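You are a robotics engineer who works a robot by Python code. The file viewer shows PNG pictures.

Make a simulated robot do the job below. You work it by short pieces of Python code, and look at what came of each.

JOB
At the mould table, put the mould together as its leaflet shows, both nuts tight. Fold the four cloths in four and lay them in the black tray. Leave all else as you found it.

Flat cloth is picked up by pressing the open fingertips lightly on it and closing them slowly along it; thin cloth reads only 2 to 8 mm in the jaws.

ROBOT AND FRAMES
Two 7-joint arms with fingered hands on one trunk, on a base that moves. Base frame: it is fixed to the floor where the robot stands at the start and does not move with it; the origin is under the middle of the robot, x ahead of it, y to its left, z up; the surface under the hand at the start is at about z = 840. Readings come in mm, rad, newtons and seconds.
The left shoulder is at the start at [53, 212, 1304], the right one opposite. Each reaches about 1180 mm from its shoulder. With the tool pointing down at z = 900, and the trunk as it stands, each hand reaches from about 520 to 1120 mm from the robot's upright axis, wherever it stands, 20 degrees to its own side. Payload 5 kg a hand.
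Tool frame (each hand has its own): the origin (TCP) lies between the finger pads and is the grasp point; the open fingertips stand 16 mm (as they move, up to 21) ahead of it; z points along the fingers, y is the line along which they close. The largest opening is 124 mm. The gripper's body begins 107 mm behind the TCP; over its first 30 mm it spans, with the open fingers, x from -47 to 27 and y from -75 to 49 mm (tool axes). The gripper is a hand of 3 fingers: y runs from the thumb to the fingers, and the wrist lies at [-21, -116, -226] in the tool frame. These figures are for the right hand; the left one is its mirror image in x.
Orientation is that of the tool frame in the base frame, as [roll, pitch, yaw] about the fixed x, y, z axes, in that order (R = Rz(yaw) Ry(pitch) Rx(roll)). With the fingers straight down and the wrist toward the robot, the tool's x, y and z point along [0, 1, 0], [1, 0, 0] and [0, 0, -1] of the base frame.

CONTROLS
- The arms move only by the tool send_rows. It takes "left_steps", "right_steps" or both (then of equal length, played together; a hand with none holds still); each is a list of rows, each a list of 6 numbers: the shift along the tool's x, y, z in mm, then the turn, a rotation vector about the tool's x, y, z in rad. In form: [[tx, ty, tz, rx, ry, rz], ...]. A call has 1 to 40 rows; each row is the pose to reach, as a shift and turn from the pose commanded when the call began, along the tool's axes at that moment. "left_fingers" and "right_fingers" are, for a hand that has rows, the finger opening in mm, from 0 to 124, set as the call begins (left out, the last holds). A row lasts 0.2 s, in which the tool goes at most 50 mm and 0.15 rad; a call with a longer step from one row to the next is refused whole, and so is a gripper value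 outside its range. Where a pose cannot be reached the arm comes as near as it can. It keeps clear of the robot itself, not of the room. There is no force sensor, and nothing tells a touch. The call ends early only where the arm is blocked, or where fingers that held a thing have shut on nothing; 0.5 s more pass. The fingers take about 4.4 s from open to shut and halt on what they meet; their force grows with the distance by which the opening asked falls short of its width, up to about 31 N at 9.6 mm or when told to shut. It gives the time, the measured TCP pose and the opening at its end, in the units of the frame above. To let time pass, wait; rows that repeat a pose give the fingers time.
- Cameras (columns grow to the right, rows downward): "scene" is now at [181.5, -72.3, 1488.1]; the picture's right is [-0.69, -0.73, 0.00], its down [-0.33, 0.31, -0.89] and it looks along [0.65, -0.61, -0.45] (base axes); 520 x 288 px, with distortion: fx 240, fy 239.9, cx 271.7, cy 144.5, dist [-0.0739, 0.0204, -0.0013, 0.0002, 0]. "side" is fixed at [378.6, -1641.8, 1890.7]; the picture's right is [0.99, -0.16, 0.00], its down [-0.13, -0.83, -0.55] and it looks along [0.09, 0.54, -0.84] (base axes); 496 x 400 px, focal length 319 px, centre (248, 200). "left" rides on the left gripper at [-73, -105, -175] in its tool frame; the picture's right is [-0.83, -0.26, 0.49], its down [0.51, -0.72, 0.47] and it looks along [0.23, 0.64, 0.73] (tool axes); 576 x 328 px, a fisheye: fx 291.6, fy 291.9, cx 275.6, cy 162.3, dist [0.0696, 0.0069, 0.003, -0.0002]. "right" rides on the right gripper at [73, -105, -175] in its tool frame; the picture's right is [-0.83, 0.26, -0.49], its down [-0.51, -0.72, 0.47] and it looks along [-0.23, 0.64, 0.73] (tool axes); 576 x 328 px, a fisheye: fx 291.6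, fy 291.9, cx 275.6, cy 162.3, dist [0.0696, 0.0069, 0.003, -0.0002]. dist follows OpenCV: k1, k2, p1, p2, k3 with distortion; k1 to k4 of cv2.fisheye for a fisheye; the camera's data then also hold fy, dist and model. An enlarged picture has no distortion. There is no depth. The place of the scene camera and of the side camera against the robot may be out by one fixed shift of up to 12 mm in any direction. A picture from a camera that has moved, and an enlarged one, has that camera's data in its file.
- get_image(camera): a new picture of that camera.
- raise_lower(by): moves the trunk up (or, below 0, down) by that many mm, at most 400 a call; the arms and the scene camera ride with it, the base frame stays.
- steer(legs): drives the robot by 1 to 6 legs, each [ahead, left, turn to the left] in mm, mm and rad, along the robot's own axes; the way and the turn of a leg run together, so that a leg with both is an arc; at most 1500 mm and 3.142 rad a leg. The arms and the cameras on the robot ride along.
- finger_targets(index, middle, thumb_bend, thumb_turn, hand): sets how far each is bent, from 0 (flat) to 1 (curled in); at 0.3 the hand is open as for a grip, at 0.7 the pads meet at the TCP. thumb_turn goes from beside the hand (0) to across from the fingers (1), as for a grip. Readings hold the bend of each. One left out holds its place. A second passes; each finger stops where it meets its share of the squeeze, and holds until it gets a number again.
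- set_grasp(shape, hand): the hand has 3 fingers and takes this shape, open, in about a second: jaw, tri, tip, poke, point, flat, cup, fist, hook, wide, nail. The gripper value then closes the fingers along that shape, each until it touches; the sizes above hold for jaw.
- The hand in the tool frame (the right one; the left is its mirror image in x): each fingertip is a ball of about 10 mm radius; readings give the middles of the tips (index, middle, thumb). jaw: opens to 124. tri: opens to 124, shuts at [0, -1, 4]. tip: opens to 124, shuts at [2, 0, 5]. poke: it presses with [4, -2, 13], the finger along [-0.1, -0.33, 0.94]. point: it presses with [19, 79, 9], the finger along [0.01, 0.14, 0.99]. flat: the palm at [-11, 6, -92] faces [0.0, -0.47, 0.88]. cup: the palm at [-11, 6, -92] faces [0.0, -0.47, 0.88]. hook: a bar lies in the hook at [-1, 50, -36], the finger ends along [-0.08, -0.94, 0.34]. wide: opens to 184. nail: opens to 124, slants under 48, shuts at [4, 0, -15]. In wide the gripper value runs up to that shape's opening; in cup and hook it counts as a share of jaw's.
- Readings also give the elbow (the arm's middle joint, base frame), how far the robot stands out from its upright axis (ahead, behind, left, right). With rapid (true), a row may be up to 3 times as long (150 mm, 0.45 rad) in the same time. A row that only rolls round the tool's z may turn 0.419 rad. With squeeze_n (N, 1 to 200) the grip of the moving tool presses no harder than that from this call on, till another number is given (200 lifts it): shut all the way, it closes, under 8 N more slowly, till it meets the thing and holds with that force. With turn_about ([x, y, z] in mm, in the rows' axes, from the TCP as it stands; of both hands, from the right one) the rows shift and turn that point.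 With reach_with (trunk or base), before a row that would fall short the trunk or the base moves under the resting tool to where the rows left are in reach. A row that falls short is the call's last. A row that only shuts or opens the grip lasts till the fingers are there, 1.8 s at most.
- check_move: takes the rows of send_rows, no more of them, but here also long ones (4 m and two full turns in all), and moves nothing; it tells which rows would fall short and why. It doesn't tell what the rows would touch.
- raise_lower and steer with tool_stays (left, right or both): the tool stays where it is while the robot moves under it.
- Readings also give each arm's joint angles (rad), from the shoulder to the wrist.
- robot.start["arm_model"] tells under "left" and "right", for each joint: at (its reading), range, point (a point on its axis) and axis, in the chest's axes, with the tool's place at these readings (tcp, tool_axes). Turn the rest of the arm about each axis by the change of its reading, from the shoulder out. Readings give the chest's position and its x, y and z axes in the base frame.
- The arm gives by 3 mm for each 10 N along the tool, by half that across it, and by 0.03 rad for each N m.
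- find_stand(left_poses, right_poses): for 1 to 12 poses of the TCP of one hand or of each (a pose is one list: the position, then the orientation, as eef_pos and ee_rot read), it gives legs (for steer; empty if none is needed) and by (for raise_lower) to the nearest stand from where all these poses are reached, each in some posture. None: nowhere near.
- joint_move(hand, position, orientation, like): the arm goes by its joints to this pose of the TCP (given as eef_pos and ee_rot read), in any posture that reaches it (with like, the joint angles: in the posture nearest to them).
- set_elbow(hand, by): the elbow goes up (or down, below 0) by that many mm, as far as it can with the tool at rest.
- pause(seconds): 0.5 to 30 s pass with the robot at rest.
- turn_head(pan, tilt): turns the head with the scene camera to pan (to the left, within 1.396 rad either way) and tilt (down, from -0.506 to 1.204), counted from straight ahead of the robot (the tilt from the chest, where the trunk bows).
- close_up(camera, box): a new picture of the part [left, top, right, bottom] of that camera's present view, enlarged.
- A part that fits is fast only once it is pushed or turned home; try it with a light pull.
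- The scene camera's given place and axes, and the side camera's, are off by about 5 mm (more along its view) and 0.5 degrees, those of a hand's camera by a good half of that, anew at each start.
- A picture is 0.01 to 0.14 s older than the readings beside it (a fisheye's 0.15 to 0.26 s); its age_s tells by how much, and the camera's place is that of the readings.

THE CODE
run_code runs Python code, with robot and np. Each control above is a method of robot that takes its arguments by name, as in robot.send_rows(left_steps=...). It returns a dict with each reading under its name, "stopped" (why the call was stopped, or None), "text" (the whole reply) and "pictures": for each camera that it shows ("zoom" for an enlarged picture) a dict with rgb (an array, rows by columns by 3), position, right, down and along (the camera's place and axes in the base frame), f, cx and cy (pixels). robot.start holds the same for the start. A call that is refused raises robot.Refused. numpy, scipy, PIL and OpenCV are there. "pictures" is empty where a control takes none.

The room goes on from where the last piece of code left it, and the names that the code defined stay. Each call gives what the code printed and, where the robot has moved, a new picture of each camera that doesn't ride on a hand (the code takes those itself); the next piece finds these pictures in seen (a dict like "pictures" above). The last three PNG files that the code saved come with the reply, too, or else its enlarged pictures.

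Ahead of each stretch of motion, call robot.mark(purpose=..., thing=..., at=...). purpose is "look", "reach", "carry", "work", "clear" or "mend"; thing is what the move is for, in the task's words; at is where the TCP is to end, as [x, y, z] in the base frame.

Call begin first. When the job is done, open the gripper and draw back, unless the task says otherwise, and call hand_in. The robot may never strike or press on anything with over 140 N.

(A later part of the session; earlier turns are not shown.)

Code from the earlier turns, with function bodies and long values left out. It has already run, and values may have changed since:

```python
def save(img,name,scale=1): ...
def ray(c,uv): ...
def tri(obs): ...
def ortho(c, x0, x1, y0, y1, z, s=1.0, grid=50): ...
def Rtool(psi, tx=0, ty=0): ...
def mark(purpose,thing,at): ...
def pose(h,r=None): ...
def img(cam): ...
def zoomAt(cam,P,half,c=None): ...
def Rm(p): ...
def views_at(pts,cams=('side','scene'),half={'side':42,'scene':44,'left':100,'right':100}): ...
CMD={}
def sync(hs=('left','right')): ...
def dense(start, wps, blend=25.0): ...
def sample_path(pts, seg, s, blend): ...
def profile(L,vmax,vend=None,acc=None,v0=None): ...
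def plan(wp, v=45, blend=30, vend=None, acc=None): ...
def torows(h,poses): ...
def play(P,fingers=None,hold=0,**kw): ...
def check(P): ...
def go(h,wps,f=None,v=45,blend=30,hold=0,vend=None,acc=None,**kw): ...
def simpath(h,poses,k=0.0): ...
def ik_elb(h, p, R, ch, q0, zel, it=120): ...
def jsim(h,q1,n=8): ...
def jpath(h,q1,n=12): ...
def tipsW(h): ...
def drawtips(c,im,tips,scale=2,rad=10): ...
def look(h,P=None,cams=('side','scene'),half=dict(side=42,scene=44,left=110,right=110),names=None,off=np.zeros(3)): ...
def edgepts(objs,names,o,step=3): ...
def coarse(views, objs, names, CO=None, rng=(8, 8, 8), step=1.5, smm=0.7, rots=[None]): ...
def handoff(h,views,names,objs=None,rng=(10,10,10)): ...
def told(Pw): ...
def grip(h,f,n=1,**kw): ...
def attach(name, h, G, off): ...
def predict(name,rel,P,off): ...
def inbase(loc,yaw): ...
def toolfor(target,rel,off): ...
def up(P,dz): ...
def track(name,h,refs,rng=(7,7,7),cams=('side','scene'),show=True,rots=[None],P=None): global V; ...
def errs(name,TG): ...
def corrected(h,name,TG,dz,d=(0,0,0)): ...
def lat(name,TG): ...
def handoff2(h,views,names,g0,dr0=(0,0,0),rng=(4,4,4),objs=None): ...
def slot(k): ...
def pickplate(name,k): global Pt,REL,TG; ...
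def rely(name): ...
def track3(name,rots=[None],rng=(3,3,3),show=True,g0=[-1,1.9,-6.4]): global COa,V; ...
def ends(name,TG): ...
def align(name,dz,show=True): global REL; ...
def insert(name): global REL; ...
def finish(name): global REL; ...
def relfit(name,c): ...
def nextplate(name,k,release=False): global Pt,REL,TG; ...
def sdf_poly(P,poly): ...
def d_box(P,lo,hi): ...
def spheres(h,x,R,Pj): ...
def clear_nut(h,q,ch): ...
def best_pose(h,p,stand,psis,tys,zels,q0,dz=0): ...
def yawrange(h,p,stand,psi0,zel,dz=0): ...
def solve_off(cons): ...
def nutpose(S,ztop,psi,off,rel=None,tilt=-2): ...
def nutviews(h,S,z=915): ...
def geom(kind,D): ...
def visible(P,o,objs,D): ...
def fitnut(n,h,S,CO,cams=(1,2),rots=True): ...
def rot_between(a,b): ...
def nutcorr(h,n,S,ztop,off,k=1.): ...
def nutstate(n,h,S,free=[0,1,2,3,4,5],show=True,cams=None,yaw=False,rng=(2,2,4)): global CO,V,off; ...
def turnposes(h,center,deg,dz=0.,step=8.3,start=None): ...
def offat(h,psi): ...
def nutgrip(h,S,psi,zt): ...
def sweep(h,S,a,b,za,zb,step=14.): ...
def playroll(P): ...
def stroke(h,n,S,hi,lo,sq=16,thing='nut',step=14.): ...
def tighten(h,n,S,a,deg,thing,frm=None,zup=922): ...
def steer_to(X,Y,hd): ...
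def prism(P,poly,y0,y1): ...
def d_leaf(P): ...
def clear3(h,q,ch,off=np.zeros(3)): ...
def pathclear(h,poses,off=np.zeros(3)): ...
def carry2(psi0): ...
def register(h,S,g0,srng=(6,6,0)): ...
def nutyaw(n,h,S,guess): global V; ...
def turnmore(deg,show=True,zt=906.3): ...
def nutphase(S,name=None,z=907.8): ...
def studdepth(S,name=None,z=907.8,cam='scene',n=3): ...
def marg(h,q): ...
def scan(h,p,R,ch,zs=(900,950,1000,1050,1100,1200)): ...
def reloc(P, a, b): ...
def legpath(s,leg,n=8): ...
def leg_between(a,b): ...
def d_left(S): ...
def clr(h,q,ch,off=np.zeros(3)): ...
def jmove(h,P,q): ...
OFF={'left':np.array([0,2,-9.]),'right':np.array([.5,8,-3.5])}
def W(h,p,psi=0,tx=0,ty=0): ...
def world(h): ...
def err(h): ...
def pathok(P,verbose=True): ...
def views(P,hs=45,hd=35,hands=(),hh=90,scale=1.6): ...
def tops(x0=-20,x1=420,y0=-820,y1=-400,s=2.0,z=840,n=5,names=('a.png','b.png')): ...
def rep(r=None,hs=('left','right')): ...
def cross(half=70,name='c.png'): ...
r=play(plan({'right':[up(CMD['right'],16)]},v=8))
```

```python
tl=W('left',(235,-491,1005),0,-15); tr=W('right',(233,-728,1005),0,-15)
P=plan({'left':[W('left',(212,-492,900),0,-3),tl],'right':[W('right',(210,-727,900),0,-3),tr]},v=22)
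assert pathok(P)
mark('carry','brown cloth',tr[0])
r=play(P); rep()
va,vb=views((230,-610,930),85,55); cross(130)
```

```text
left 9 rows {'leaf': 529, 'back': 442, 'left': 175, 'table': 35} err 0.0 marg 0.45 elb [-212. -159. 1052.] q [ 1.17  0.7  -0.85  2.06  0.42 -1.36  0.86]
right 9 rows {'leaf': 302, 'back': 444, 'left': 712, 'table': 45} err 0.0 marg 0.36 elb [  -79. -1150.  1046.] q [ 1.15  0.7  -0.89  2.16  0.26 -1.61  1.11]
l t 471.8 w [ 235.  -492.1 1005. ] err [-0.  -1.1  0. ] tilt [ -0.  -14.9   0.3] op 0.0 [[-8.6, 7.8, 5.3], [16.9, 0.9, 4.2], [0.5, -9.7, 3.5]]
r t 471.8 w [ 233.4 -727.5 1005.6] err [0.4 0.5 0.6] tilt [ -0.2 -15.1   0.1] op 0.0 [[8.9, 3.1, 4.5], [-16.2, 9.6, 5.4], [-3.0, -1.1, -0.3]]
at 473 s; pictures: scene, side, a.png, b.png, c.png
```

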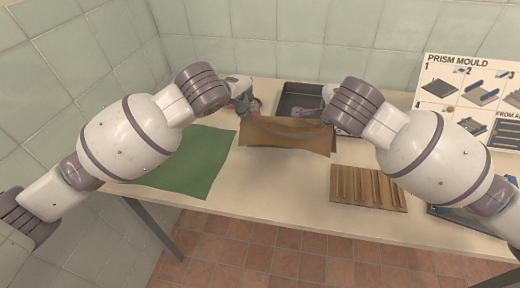

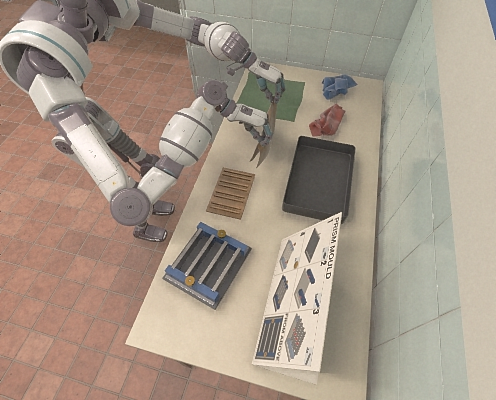

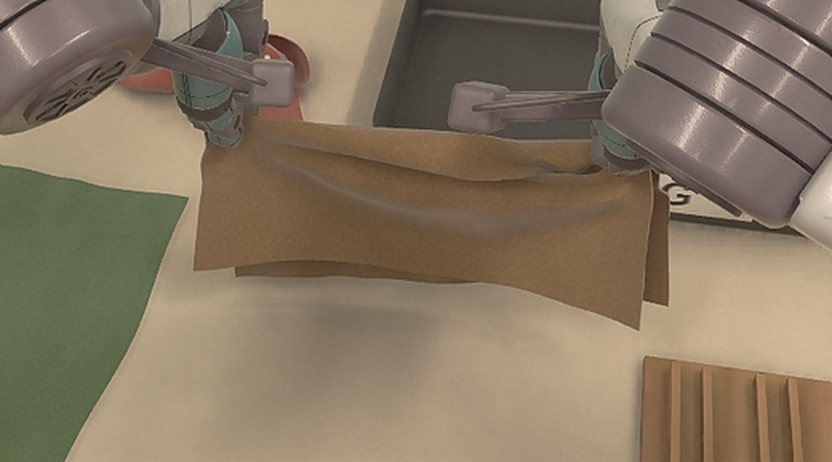

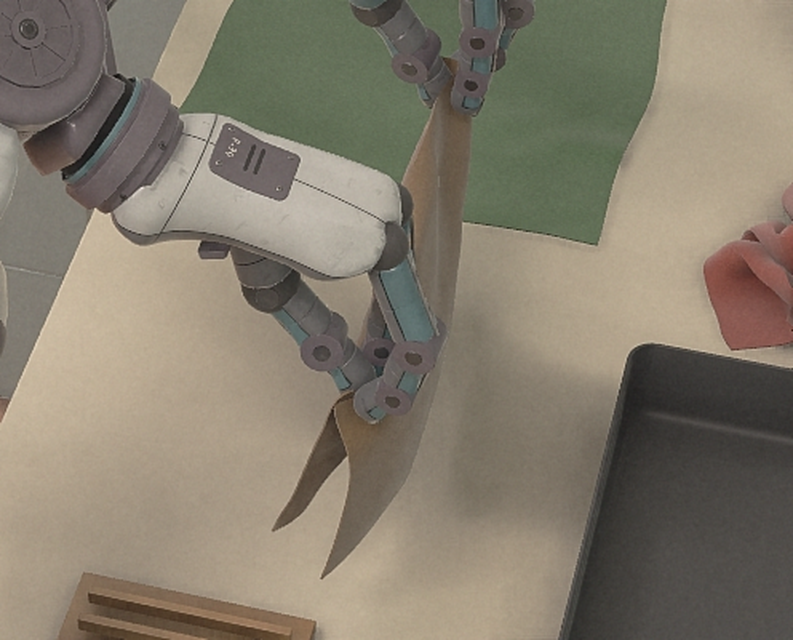

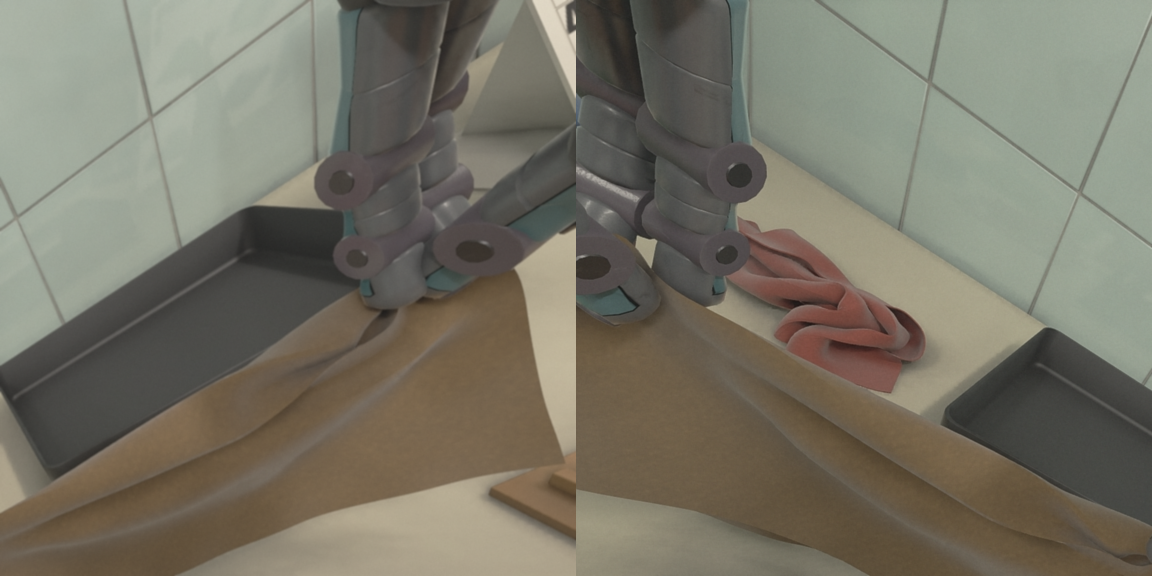

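```python
def px(u,v,s=1.6): return [((u+.5)/s-.5,(v+.5)/s-.5)]
print('near right',tri([(va,px(640,330)),(vb,px(272,531))]))
print('far right',tri([(va,px(669,305)),(vb,px(322,578))]))
cl=img('left'); cr=img('right'); save(np.hstack([cl['rgb'],cr['rgb']]),'a.png',1.3)
for nm,uv in (('nl',(194,270)),('fl',(235,276))):
    d=ray(va,px(*uv))[0]; c=va['position']
    print(nm,[(c+d*(X-c[0])/d[0]).round() for X in (210,225,240,255)])
```

```text
near right (array([ 195.37, -758.04,  903.26]), array([1.17, 1.17]))
far right (array([ 228.44, -776.6 ,  894.16]), array([0.61, 0.61]))
nl [array([ 210., -464.,  887.]), array([ 225., -458.,  870.]), array([ 240., -451.,  853.]), array([ 255., -445.,  835.])]
fl [array([ 210., -493.,  886.]), array([ 225., -487.,  869.]), array([ 240., -481.,  852.]), array([ 255., -476.,  835.])]
at 473 s; pictures: a.png
```

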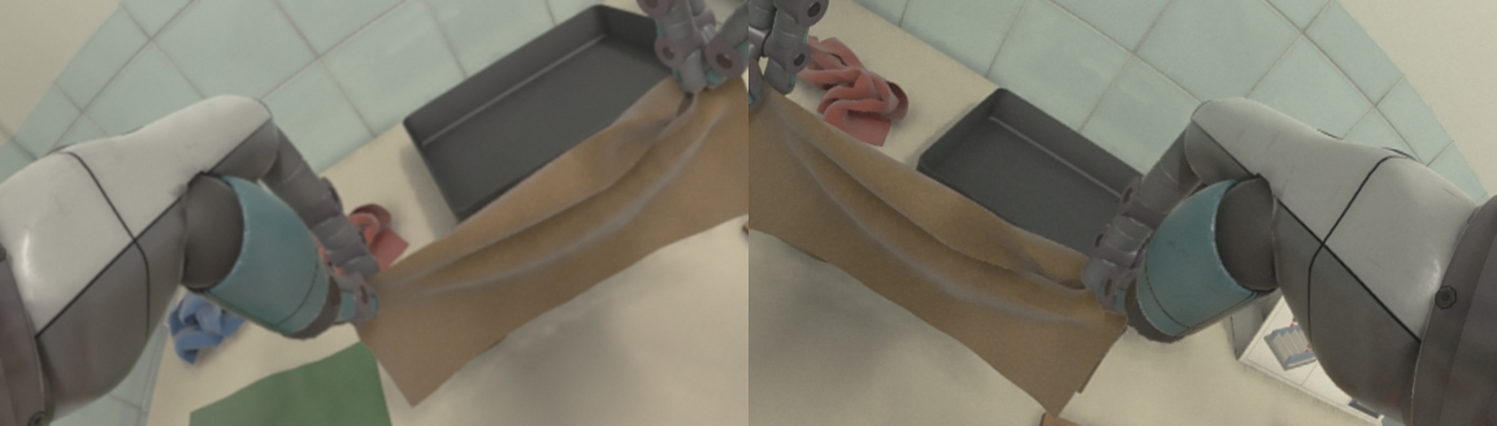

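```python
print('near left',tri([(va,px(194,270)),(dict(cl,position=cl['position']+OFF['left']),px(413,406,1.3))]))
def laypath(h,x0,Y,L,xe,ze=859,psi=0,t0=-15,t1=-35):
    z0=838+L
    return [W(h,(x0,Y,z0+2),psi,t0),W(h,(x0-.35*L,Y,z0-.13*L),psi,t0+(t1-t0)*.3),W(h,(x0-.75*L,Y,z0-.45*L),psi,t0+(t1-t0)*.65),W(h,(x0-1.1*L,Y,838+.24*L),psi,t1),W(h,(xe,Y,ze),psi,t1)]
P=plan({'left':laypath('left',245,-476,135,65),'right':laypath('right',245,-718,115,65)},v=20,blend=20,vend=8)
assert pathok(P)
mark('carry','brown cloth',P['right'][-1][0])
r=play(P); rep()
va,vb=views((140,-600,850),85,55); cross(130)
```

```text
near left (array([ 212.07, -462.28,  884.82]), array([1.03, 1.03]))
left 17 rows {'leaf': 552, 'back': 436, 'left': 137, 'table': 5} err 0.0 marg 0.21 elb [-444. -117.  994.] q [ 0.51  0.91 -0.85  2.31 -0.48 -0.98  1.29]
right 17 rows {'leaf': 325, 'back': 436, 'left': 703, 'table': 5} err 0.0 marg 0.19 elb [ -219. -1186.   961.] q [ 0.73  0.76 -1.22  2.32 -0.66 -1.52  1.44]
l t 477.0 w [  64.8 -476.5  858.9] err [-0.2 -0.5 -0.1] tilt [ -0.3 -35.    0.2] op 0.0 [[-8.0, 8.8, 5.3], [16.9, 0.9, 4.2], [0.5, -9.7, 3.5]]
r t 477.0 w [  65.1 -718.   859.3] err [ 0.1 -0.   0.3] tilt [  0.2 -34.7   0. ] op 0.0 [[8.3, 3.0, 4.3], [-16.2, 9.6, 5.4], [-3.0, -1.1, -0.3]]
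at 477 s; pictures: scene, side, a.png, b.png, c.png
```

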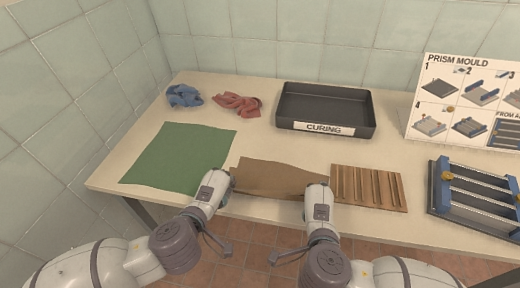

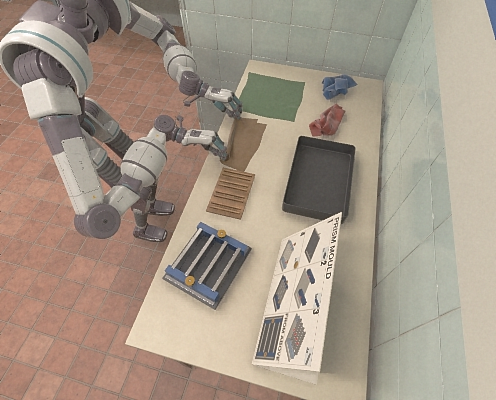

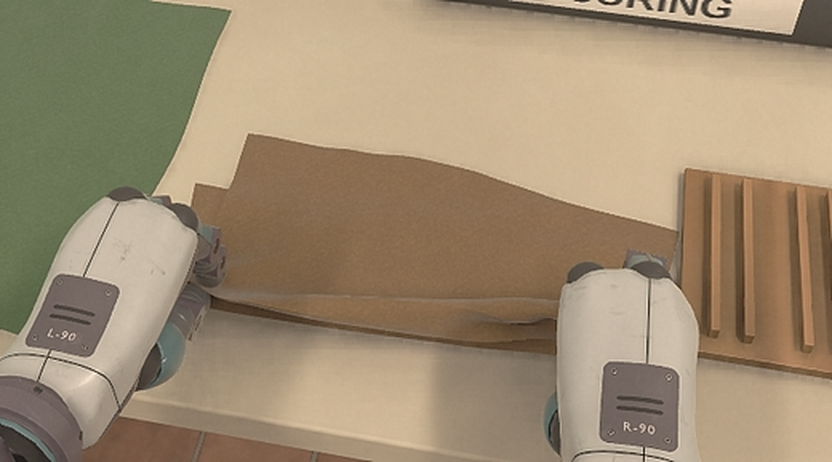

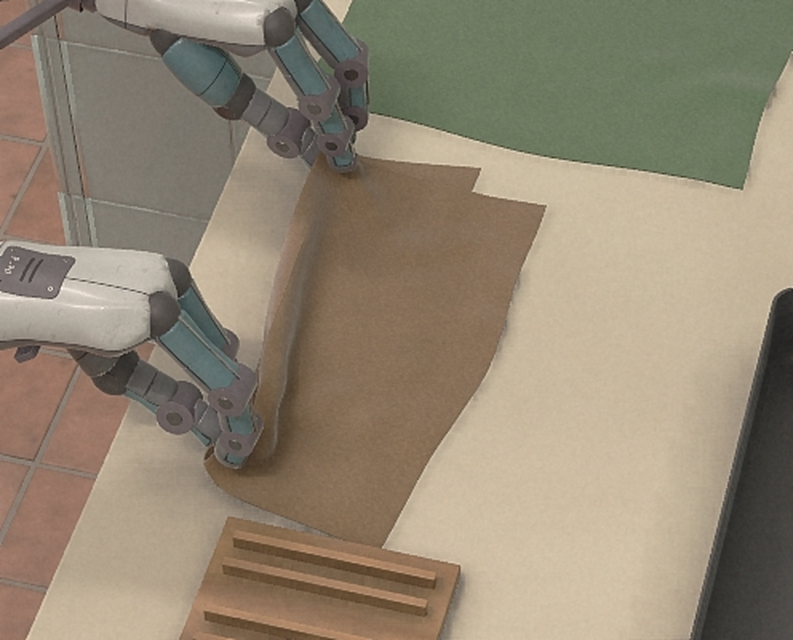

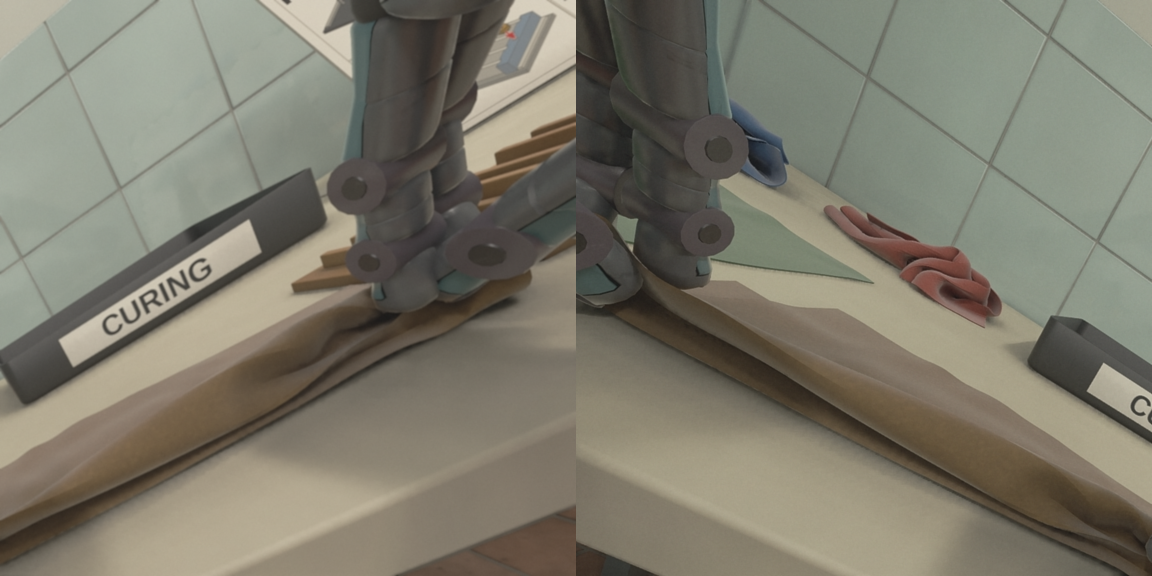

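```python
def release(hs,f=34,rise=9,back=(-35,0,45),v=14):
    r=play({h:[up(CMD[h],rise*.3),up(CMD[h],rise*.6),up(CMD[h],rise)] for h in hs},{h:f for h in hs})
    return r
mark('clear','brown cloth',CMD['right'][0]+[-30,0,70])
r=release(['left','right']); rep()
P=plan({h:[(CMD[h][0]+[-18,0,16],CMD[h][1]),(CMD[h][0]+[-25,0,75],Rtool(0,-25))] for h in OFF},v=20)
assert pathok(P); r=play(P); rep()
_=tops(-20,320,-820,-380,2.2); cross(130)
```

```text
l t 478.1 w [  64.8 -476.5  867.3] err [-0.2 -0.5 -0.7] tilt [ -0.3 -35.    0.2] op 35.3 [[-8.7, 27.0, 5.0], [13.9, 26.5, 4.6], [-0.4, -27.7, 2.6]]
r t 478.1 w [  64.5 -717.4  868.2] err [-0.5  0.6  0.2] tilt [  0.1 -34.7   0. ] op 34.2 [[7.5, 26.2, 4.8], [-15.3, 27.1, 4.2], [-0.1, -28.4, 3.6]]
left 6 rows {'leaf': 615, 'back': 639, 'left': 107, 'table': 19} err 0.0 marg 0.01 elb [-400.  -91. 1034.] q [ 0.69  0.97 -0.82  2.5  -0.05 -1.24  1.12]
right 6 rows {'leaf': 417, 'back': 639, 'left': 703, 'table': 19} err 14.3 marg 0.01 elb [ -184. -1169.   968.] q [ 0.82  0.72 -1.09  2.5  -0.32 -1.74  1.25]
right hand would fall short: row 6 (row 6: joint 4 at its end (1 is at the shoulder); short by 6.0 mm and 0.017 rad; the last pose is in reach with the trunk moved by 50.0 mm; with reach_with the robot looks for a place from which the rows are in reach)
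left fingertips at the last pose, as now bent (base frame): [[507.0, -531.0, 957.0], [517.0, -509.0, 957.0], [465.0, -502.0, 936.0]]
right fingertips at the last pose, as now bent (base frame): [[412.0, -741.0, 953.0], [403.0, -762.0, 954.0], [364.0, -728.0, 931.0]]
Traceback (most recent call last):
  File "code144", line 7, in <module>
    assert pathok(P); r=play(P); rep()
           ~~~~~~^^^
AssertionError
at 478 s; pictures: scene, side
```

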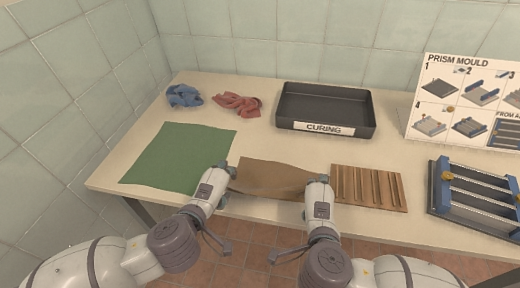

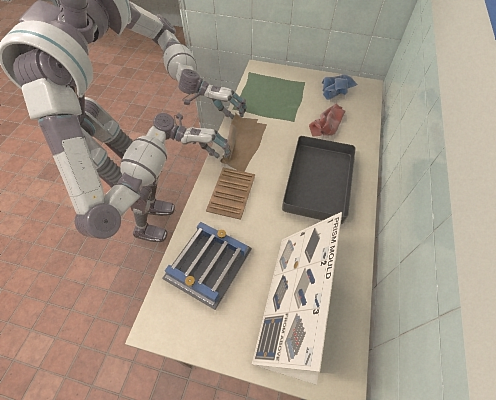

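```python
P=plan({'left':[(CMD['left'][0]+[-10,0,16],CMD['left'][1]),W('left',(85,-440,935),0,-22)],'right':[(CMD['right'][0]+[-10,0,16],CMD['right'][1]),W('right',(95,-770,935),0,-22)]},v=20)
assert pathok(P); r=play(P); rep()
_=tops(-20,320,-820,-380,2.2); cross(130)
```

```text
left 7 rows {'leaf': 615, 'back': 599, 'left': 95, 'table': 21} err 0.0 marg 0.12 elb [-384.  -79. 1058.] q [ 0.78  1.01 -0.81  2.38  0.11 -1.15  1.08]
right 7 rows {'leaf': 366, 'back': 589, 'left': 703, 'table': 21} err 0.0 marg 0.06 elb [ -183. -1227.  1024.] q [ 0.86  0.88 -1.01  2.46 -0.11 -1.58  1.3 ]
l t 480.0 w [  85.  -440.8  934.6] err [ 0.  -0.8 -0.4] tilt [ -0.2 -21.9   0. ] op 35.1 [[-8.7, 27.0, 5.0], [13.9, 26.5, 4.6], [-0.4, -27.7, 2.6]]
r t 480.0 w [  94.4 -769.9  935.2] err [-0.6  0.1  0.2] tilt [  0.1 -22.2   0. ] op 34.0 [[7.5, 26.2, 4.8], [-14.9, 26.2, 4.5], [0.3, -27.9, 3.9]]
at 480 s; pictures: scene, side, a.png, b.png, c.png
```

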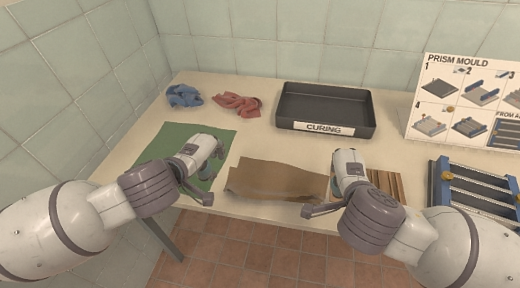

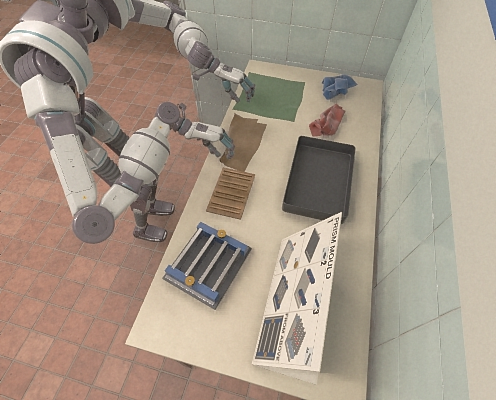

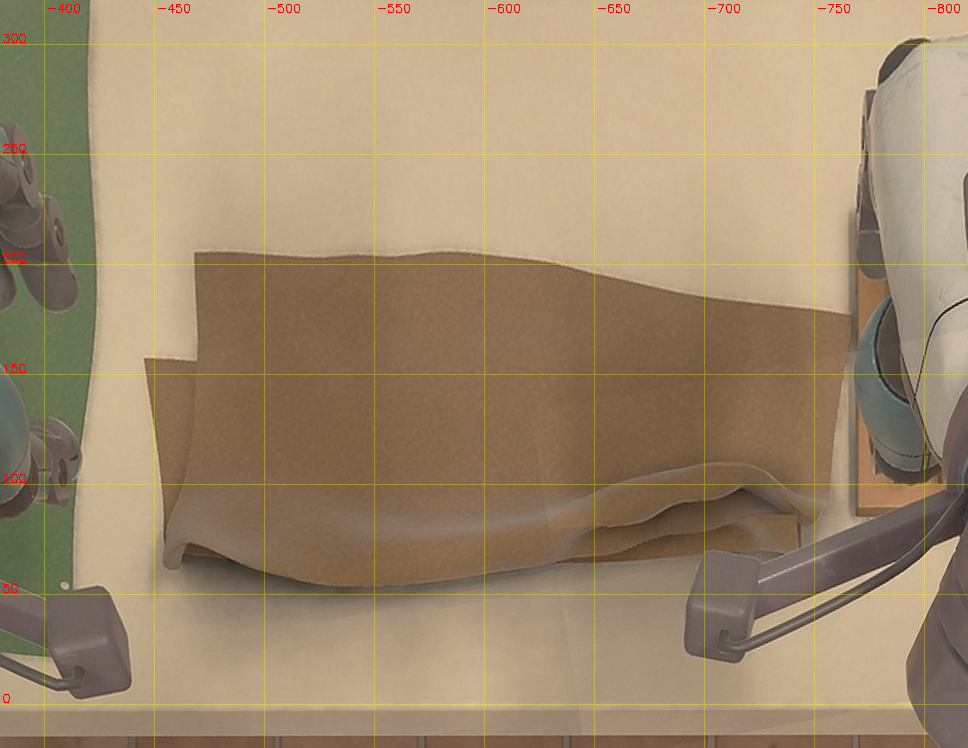

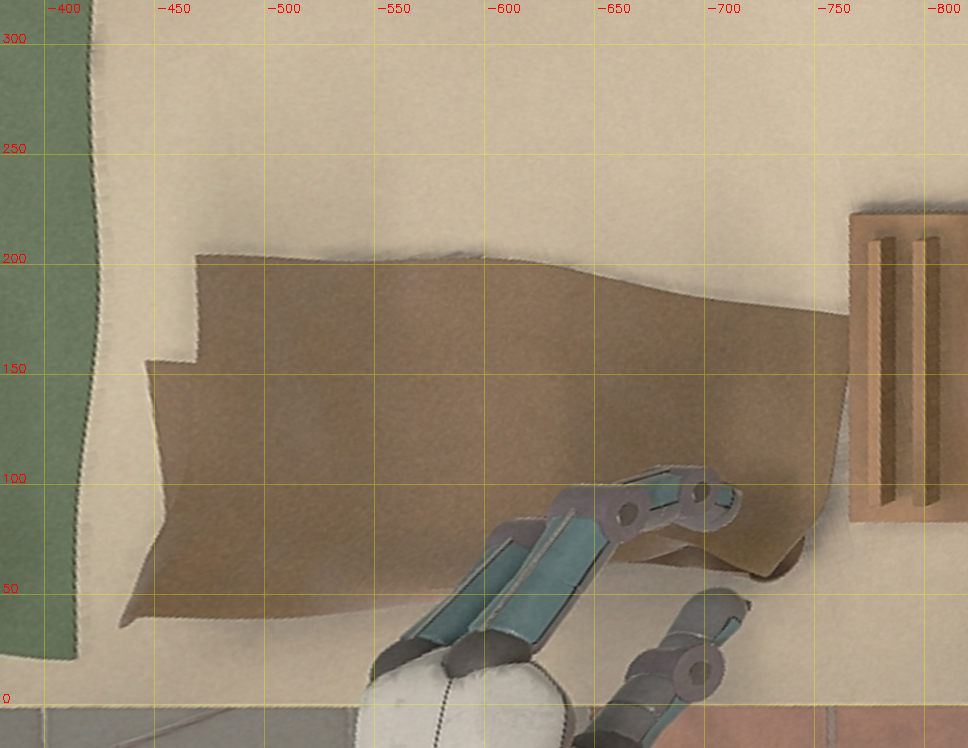

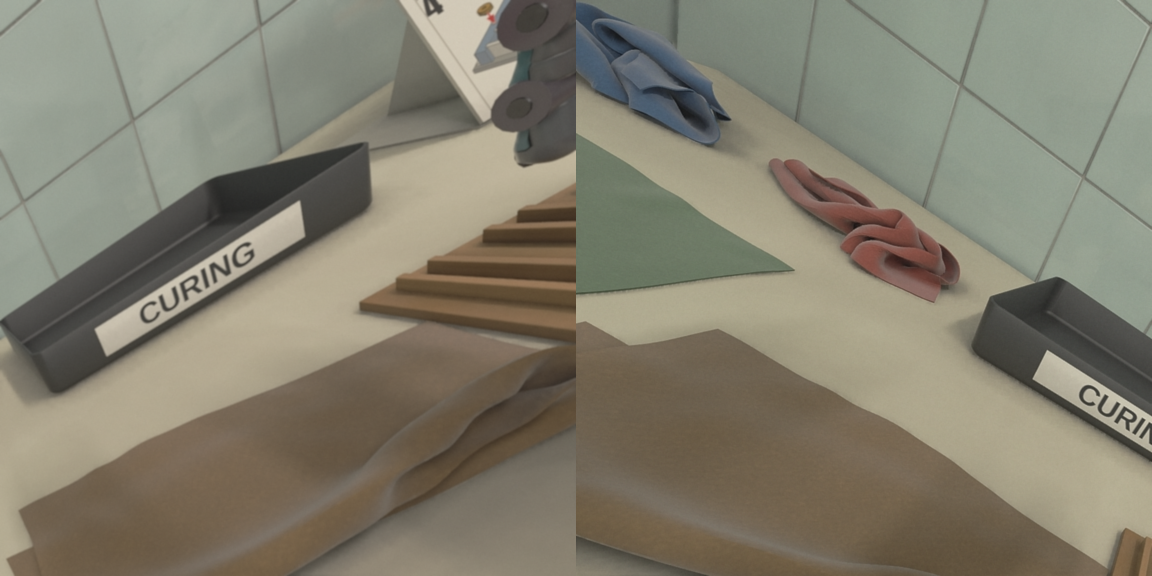

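```python
def press(hs,lag=1.4,maxd=8,step=1.5):
    # feel down until each hand lags its command by about `lag`
    base={h:err(h)[2] for h in hs}; tot={h:0. for h in hs}
    for i in range(8):
        d={}
        for h in hs:
            l=err(h)[2]-base[h]; d[h]=0 if l>lag-.35 or tot[h]>=maxd else (step if l<.35 else lag-l+.2)
            if l<.35 and tot[h]<maxd: d[h]=max(step,lag)
        if not any(d.values()): break
        r=play({h:[up(CMD[h],-d[h])] for h in hs})
        for h in hs: tot[h]+=d[h]
    print('pressed',{h:(round(world(h)[2],1),round(err(h)[2]-base[h],1)) for h in hs})
g=W('right',(142,-605,855.5),90,0)
P=plan({'right':[W('right',(140,-680,945),55,-8),up(g,35),g]},v=40,vend=6)
assert pathok(P)
mark('reach','brown cloth',g[0])
r=play(P,{'right':80}); rep(hs=['right'])
press(['right'],1.4)
mark('work','brown cloth',g[0])
for f in (73,66,59,52):
    r=play({'right':[CMD['right']]},{'right':f}); rep(hs=['right'])
_=tops(-20,320,-820,-380,2.2)
save(zoomAt('left',pose('right')[0],90)['rgb'],'c.png',1.3)
```

```text
right 17 rows {'leaf': 335, 'back': 512, 'left': 612, 'table': 31} err 0.0 marg 0.06 elb [  -29. -1128.  1102.] q [ 1.38  0.68 -1.31  1.79  1.41 -0.97 -0.46]
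r t 483.9 w [ 142.  -604.1  855.8] err [0.  0.9 0.3] tilt [89.7 -0.2  0.1] op 79.4 [[8.3, 49.2, 4.5], [-15.7, 48.4, 4.1], [-0.4, -51.3, 4.2]]
pressed {'right': (np.float64(849.7), np.float64(1.4))}
r t 487.6 w [ 141.9 -603.7  849.8] err [-0.1  1.3  1.8] tilt [89.7 -0.4  0.1] op 50.0 [[8.3, 32.7, 5.4], [-14.0, 35.9, 3.8], [0.9, -29.2, 1.5]]
r t 489.2 w [ 141.9 -604.3  849.9] err [-0.1  0.7  1.9] tilt [89.7 -0.4  0.1] op 68.9 [[9.1, 44.7, 5.4], [-15.3, 44.7, 5.0], [-0.1, -44.4, 3.1]]
r t 490.8 w [ 141.9 -604.2  850. ] err [-0.1  0.8  2. ] tilt [89.7 -0.3  0.1] op 61.0 [[8.1, 39.8, 5.1], [-15.9, 39.8, 5.2], [0.5, -43.6, 3.3]]
r t 491.8 w [ 142.1 -604.5  848.8] err [0.1 0.5 0.8] tilt [89.7 -0.3  0.1] op 31.1 [[7.8, 21.1, 3.9], [-15.3, 23.6, 4.0], [1.1, -16.8, 0.7]]
at 492 s; pictures: scene, side, a.png, b.png, c.png
```

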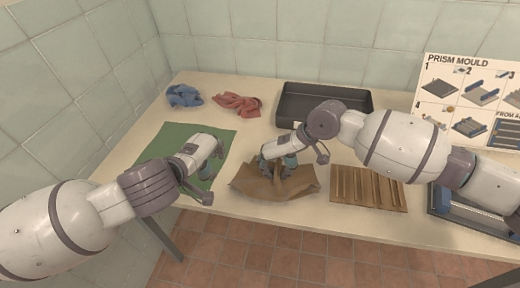

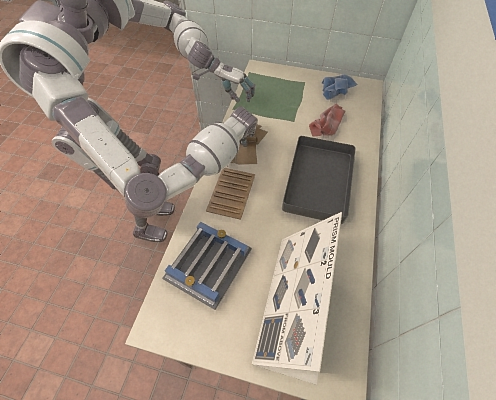

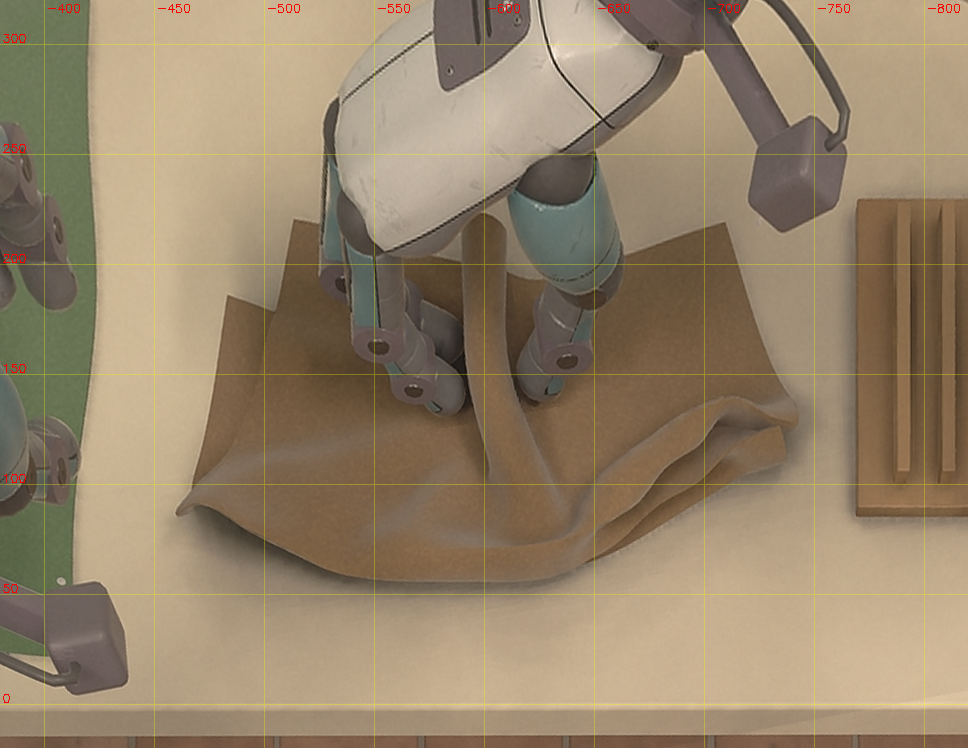

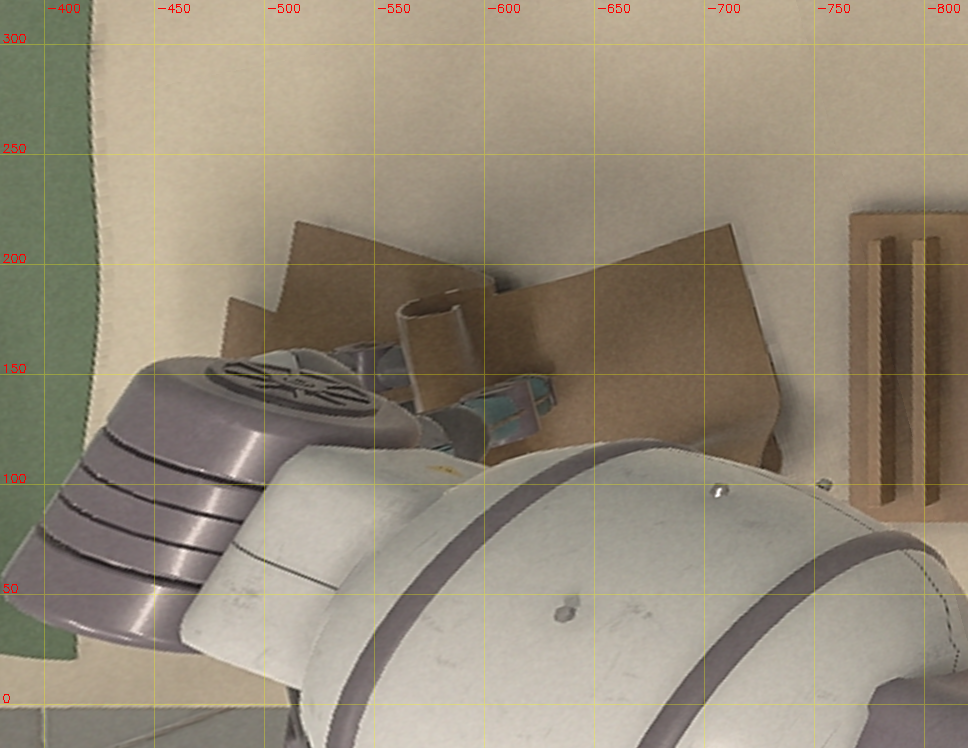

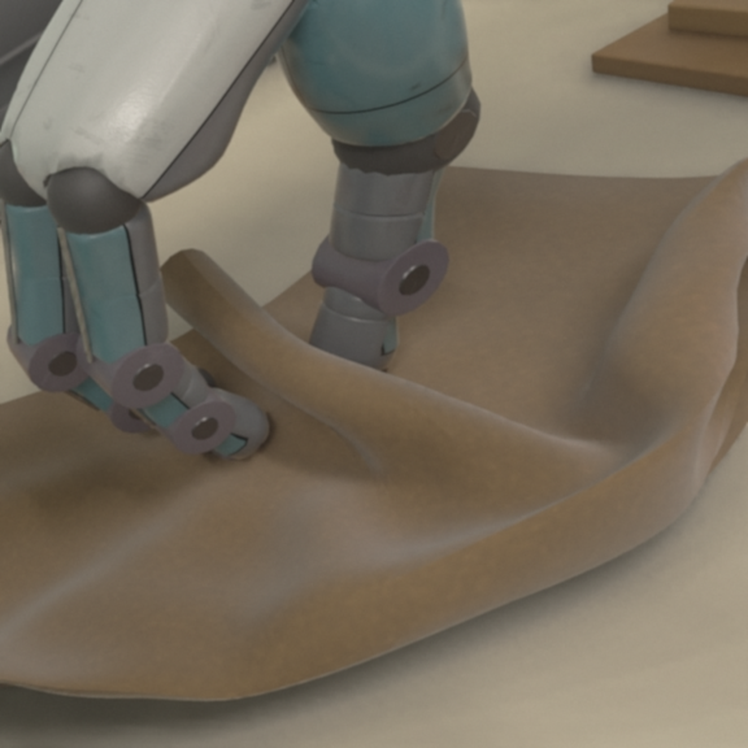

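```python
tr=W('right',(200,-715,905),17,0); tl=W('left',(200,-505,905),-18,0)
P=plan({'right':[up(CMD['right'],55),W('right',(170,-670,915),55,0),tr],'left':[W('left',(110,-440,935),-3,-16),W('left',(165,-465,925),-12,-5),tl]},v=38)
assert pathok(P)
mark('mend','brown cloth',tr[0])
r=play({h:P[h][:3] for h in P},{'right':64}); r=play({h:P[h][3:] for h in P},{'right':40,'left':40}); rep()
TT=tops(0,320,-820,-400,2.2)
cl=img('left'); cr=img('right')
def hcam(h): c=img(h); return dict(c,position=c['position']+OFF[h])
save(np.hstack([ortho(hcam(h),60,300,-780,-440,840,2.0,50) for h in OFF]),'c.png')
```

```text
right 15 rows {'leaf': 336, 'back': 465, 'left': 612, 'table': 37} err 0.0 marg 0.46 elb [  -72. -1186.  1099.] q [ 1.28  0.81 -1.16  2.05  0.61 -1.31  1.  ]
left 15 rows {'leaf': 513, 'back': 465, 'left': 96, 'table': 80} err 0.0 marg 0.15 elb [-219. -151. 1057.] q [ 1.17  0.73 -0.96  1.93  0.75 -1.23  0.54]
l t 496.3 w [ 199.7 -506.1  905.1] err [-0.3 -1.1  0.1] tilt [-17.9   0.    0. ] op 39.9 [[-9.1, 30.5, 4.0], [14.4, 29.9, 5.1], [-0.1, -30.7, 3.2]]
r t 496.3 w [ 200.2 -714.1  905.5] err [0.2 0.9 0.5] tilt [17.1 -0.2  0. ] op 38.1 [[8.6, 30.0, 5.2], [-15.5, 29.7, 4.7], [-0.4, -30.8, 4.3]]
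at 496 s; pictures: scene, side, a.png, b.png, c.png
```

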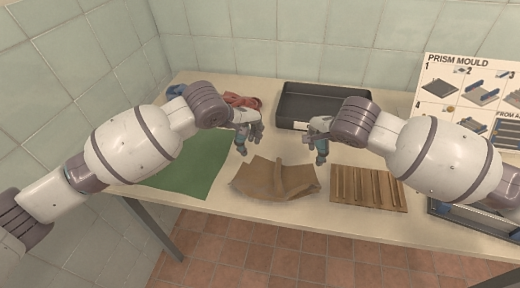

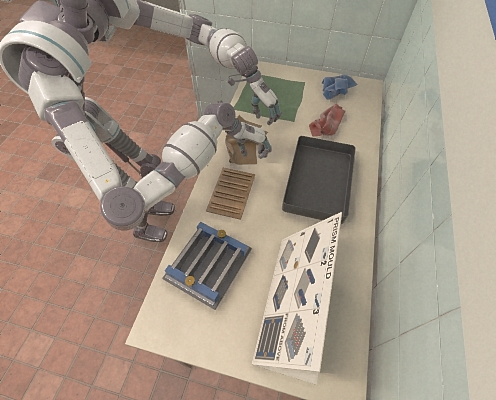

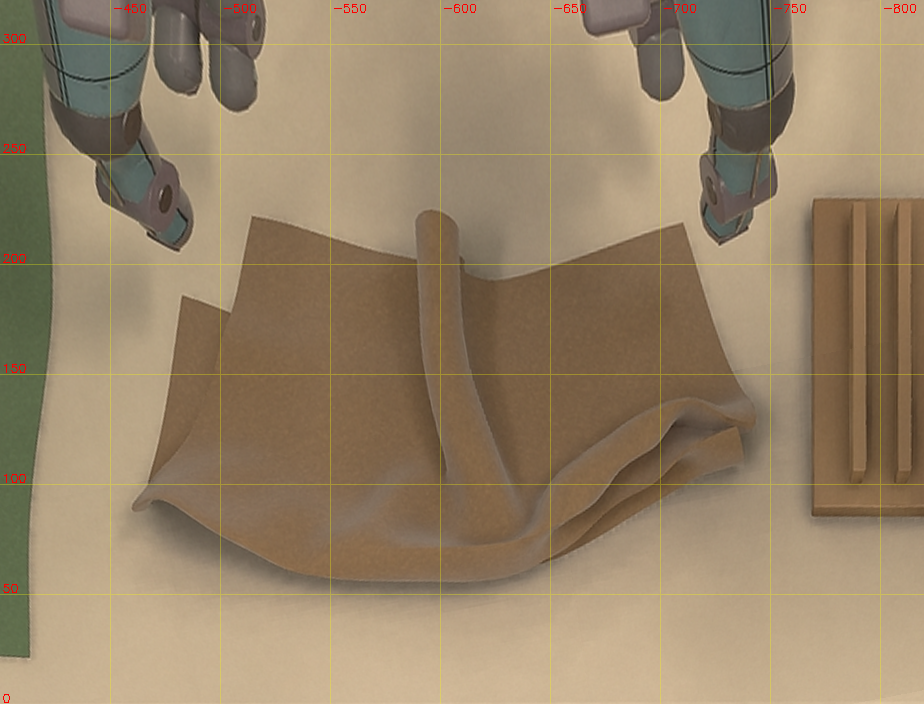

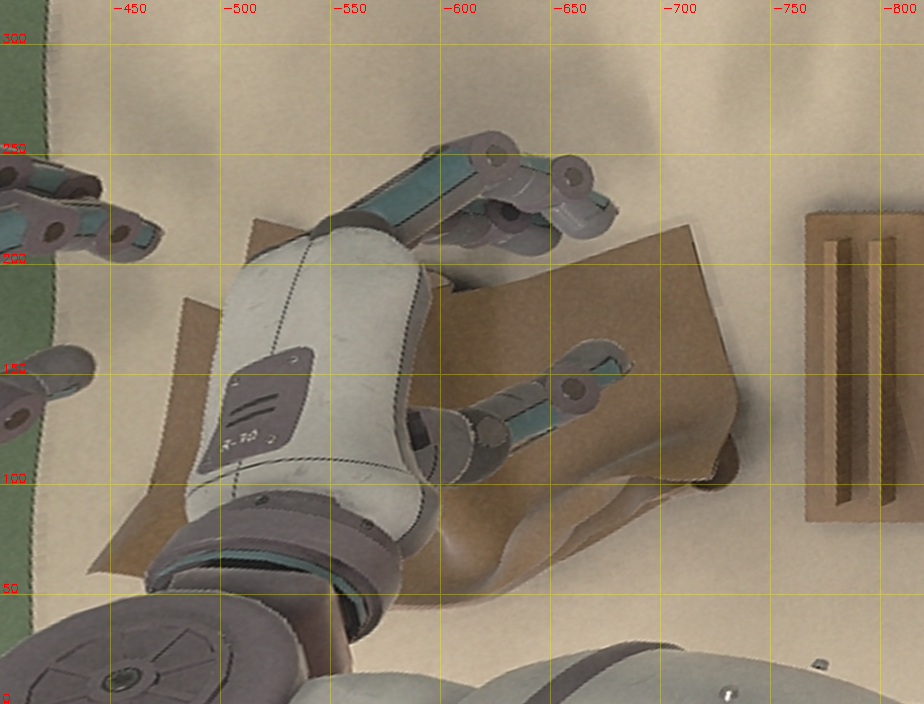

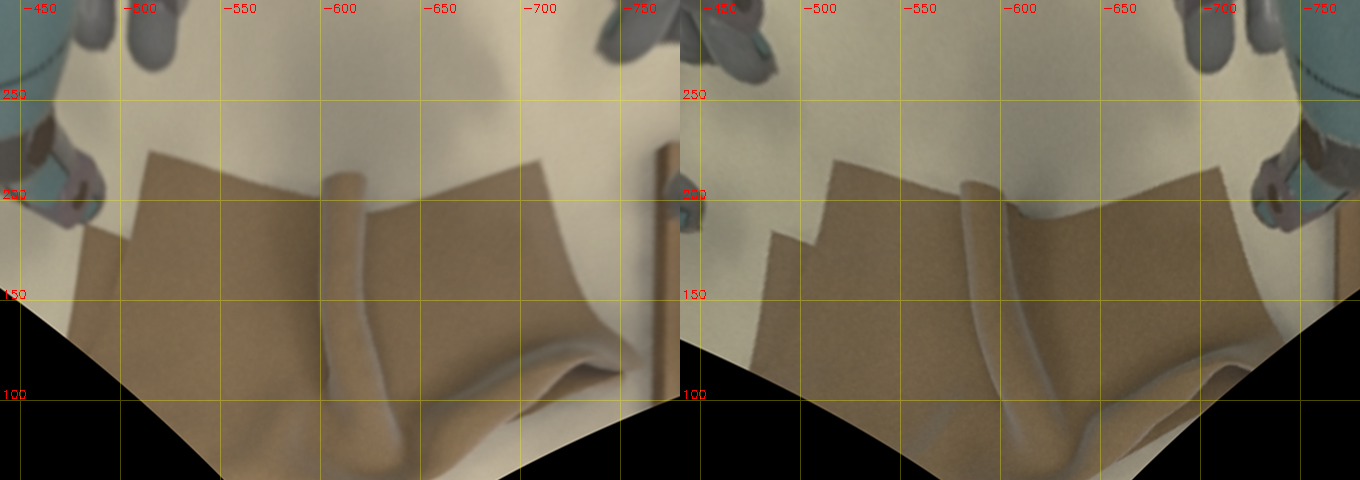

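```python
def cornergrip(h,C,psi,inset=20,depth=29,z=851.5):
    # C: corner; psi: outward normal of the held edge; inset along the edge, away from the hand's own side
    n=np.array([np.cos(np.radians(psi)),np.sin(np.radians(psi))]); e=np.array([-n[1],n[0]])*(-1 if h=='left' else 1)
    p=np.array(C,float)-n*depth+e*inset; return W(h,(p[0],p[1],z),psi,0)
gl=cornergrip('left',(222,-514),-16,z=852.5); gr=cornergrip('right',(218,-710),17,z=852.5)
P=plan({'left':[up(gl,25),gl],'right':[up(gr,25),gr]},v=25,vend=5)
assert pathok(P)
mark('mend','brown cloth',gr[0])
r=play(P,{'left':36,'right':36}); rep()
press(['left','right'],0.8,step=1.2)
r=play({h:[CMD[h]] for h in OFF},{'left':0,'right':0}); rep()
if max(r[h+'_opening'] for h in OFF)>8: r=play({h:[CMD[h]] for h in OFF}); rep()
va,vb=views((170,-610,850),60,45); cross()
```

```text
left 5 rows {'leaf': 490, 'back': 467, 'left': 170, 'table': 27} err 0.0 marg 0.57 elb [-229. -166. 1029.] q [ 1.1   0.7  -0.98  1.92  0.63 -1.2   0.61]
right 5 rows {'leaf': 339, 'back': 468, 'left': 718, 'table': 28} err 0.0 marg 0.46 elb [  -82. -1174.  1069.] q [ 1.21  0.78 -1.19  2.03  0.51 -1.28  1.03]
l t 497.7 w [ 189.2 -526.3  852.5] err [ 0.6 -1.   0. ] tilt [-16.  -0.   0.] op 36.4 [[-7.4, 27.2, 5.7], [15.1, 27.5, 4.7], [0.1, -28.2, 3.3]]
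r t 497.7 w [ 184.  -698.9  852.8] err [-0.4  0.5  0.3] tilt [17.3 -0.2 -0.1] op 35.1 [[8.1, 26.8, 4.7], [-15.4, 28.0, 4.8], [0.7, -28.4, 4.0]]
pressed {'left': (np.float64(851.7), np.float64(1.6)), 'right': (np.float64(851.4), np.float64(1.0))}
l t 502.4 w [ 188.5 -526.4  851. ] err [-0.1 -1.1  0.9] tilt [-16.  -0.   0.] op 0.0 [[-9.8, 4.2, 5.4], [15.6, 1.7, 3.2], [0.9, -5.0, 2.5]]
r t 502.4 w [ 184.9 -698.6  850.4] err [0.5 0.7 0.3] tilt [17.3 -0.3 -0.1] op 0.0 [[8.6, 3.0, 5.2], [-16.2, 2.0, 3.5], [-2.6, -4.5, 2.6]]
at 502 s; pictures: scene, side, a.png, b.png, c.png
```

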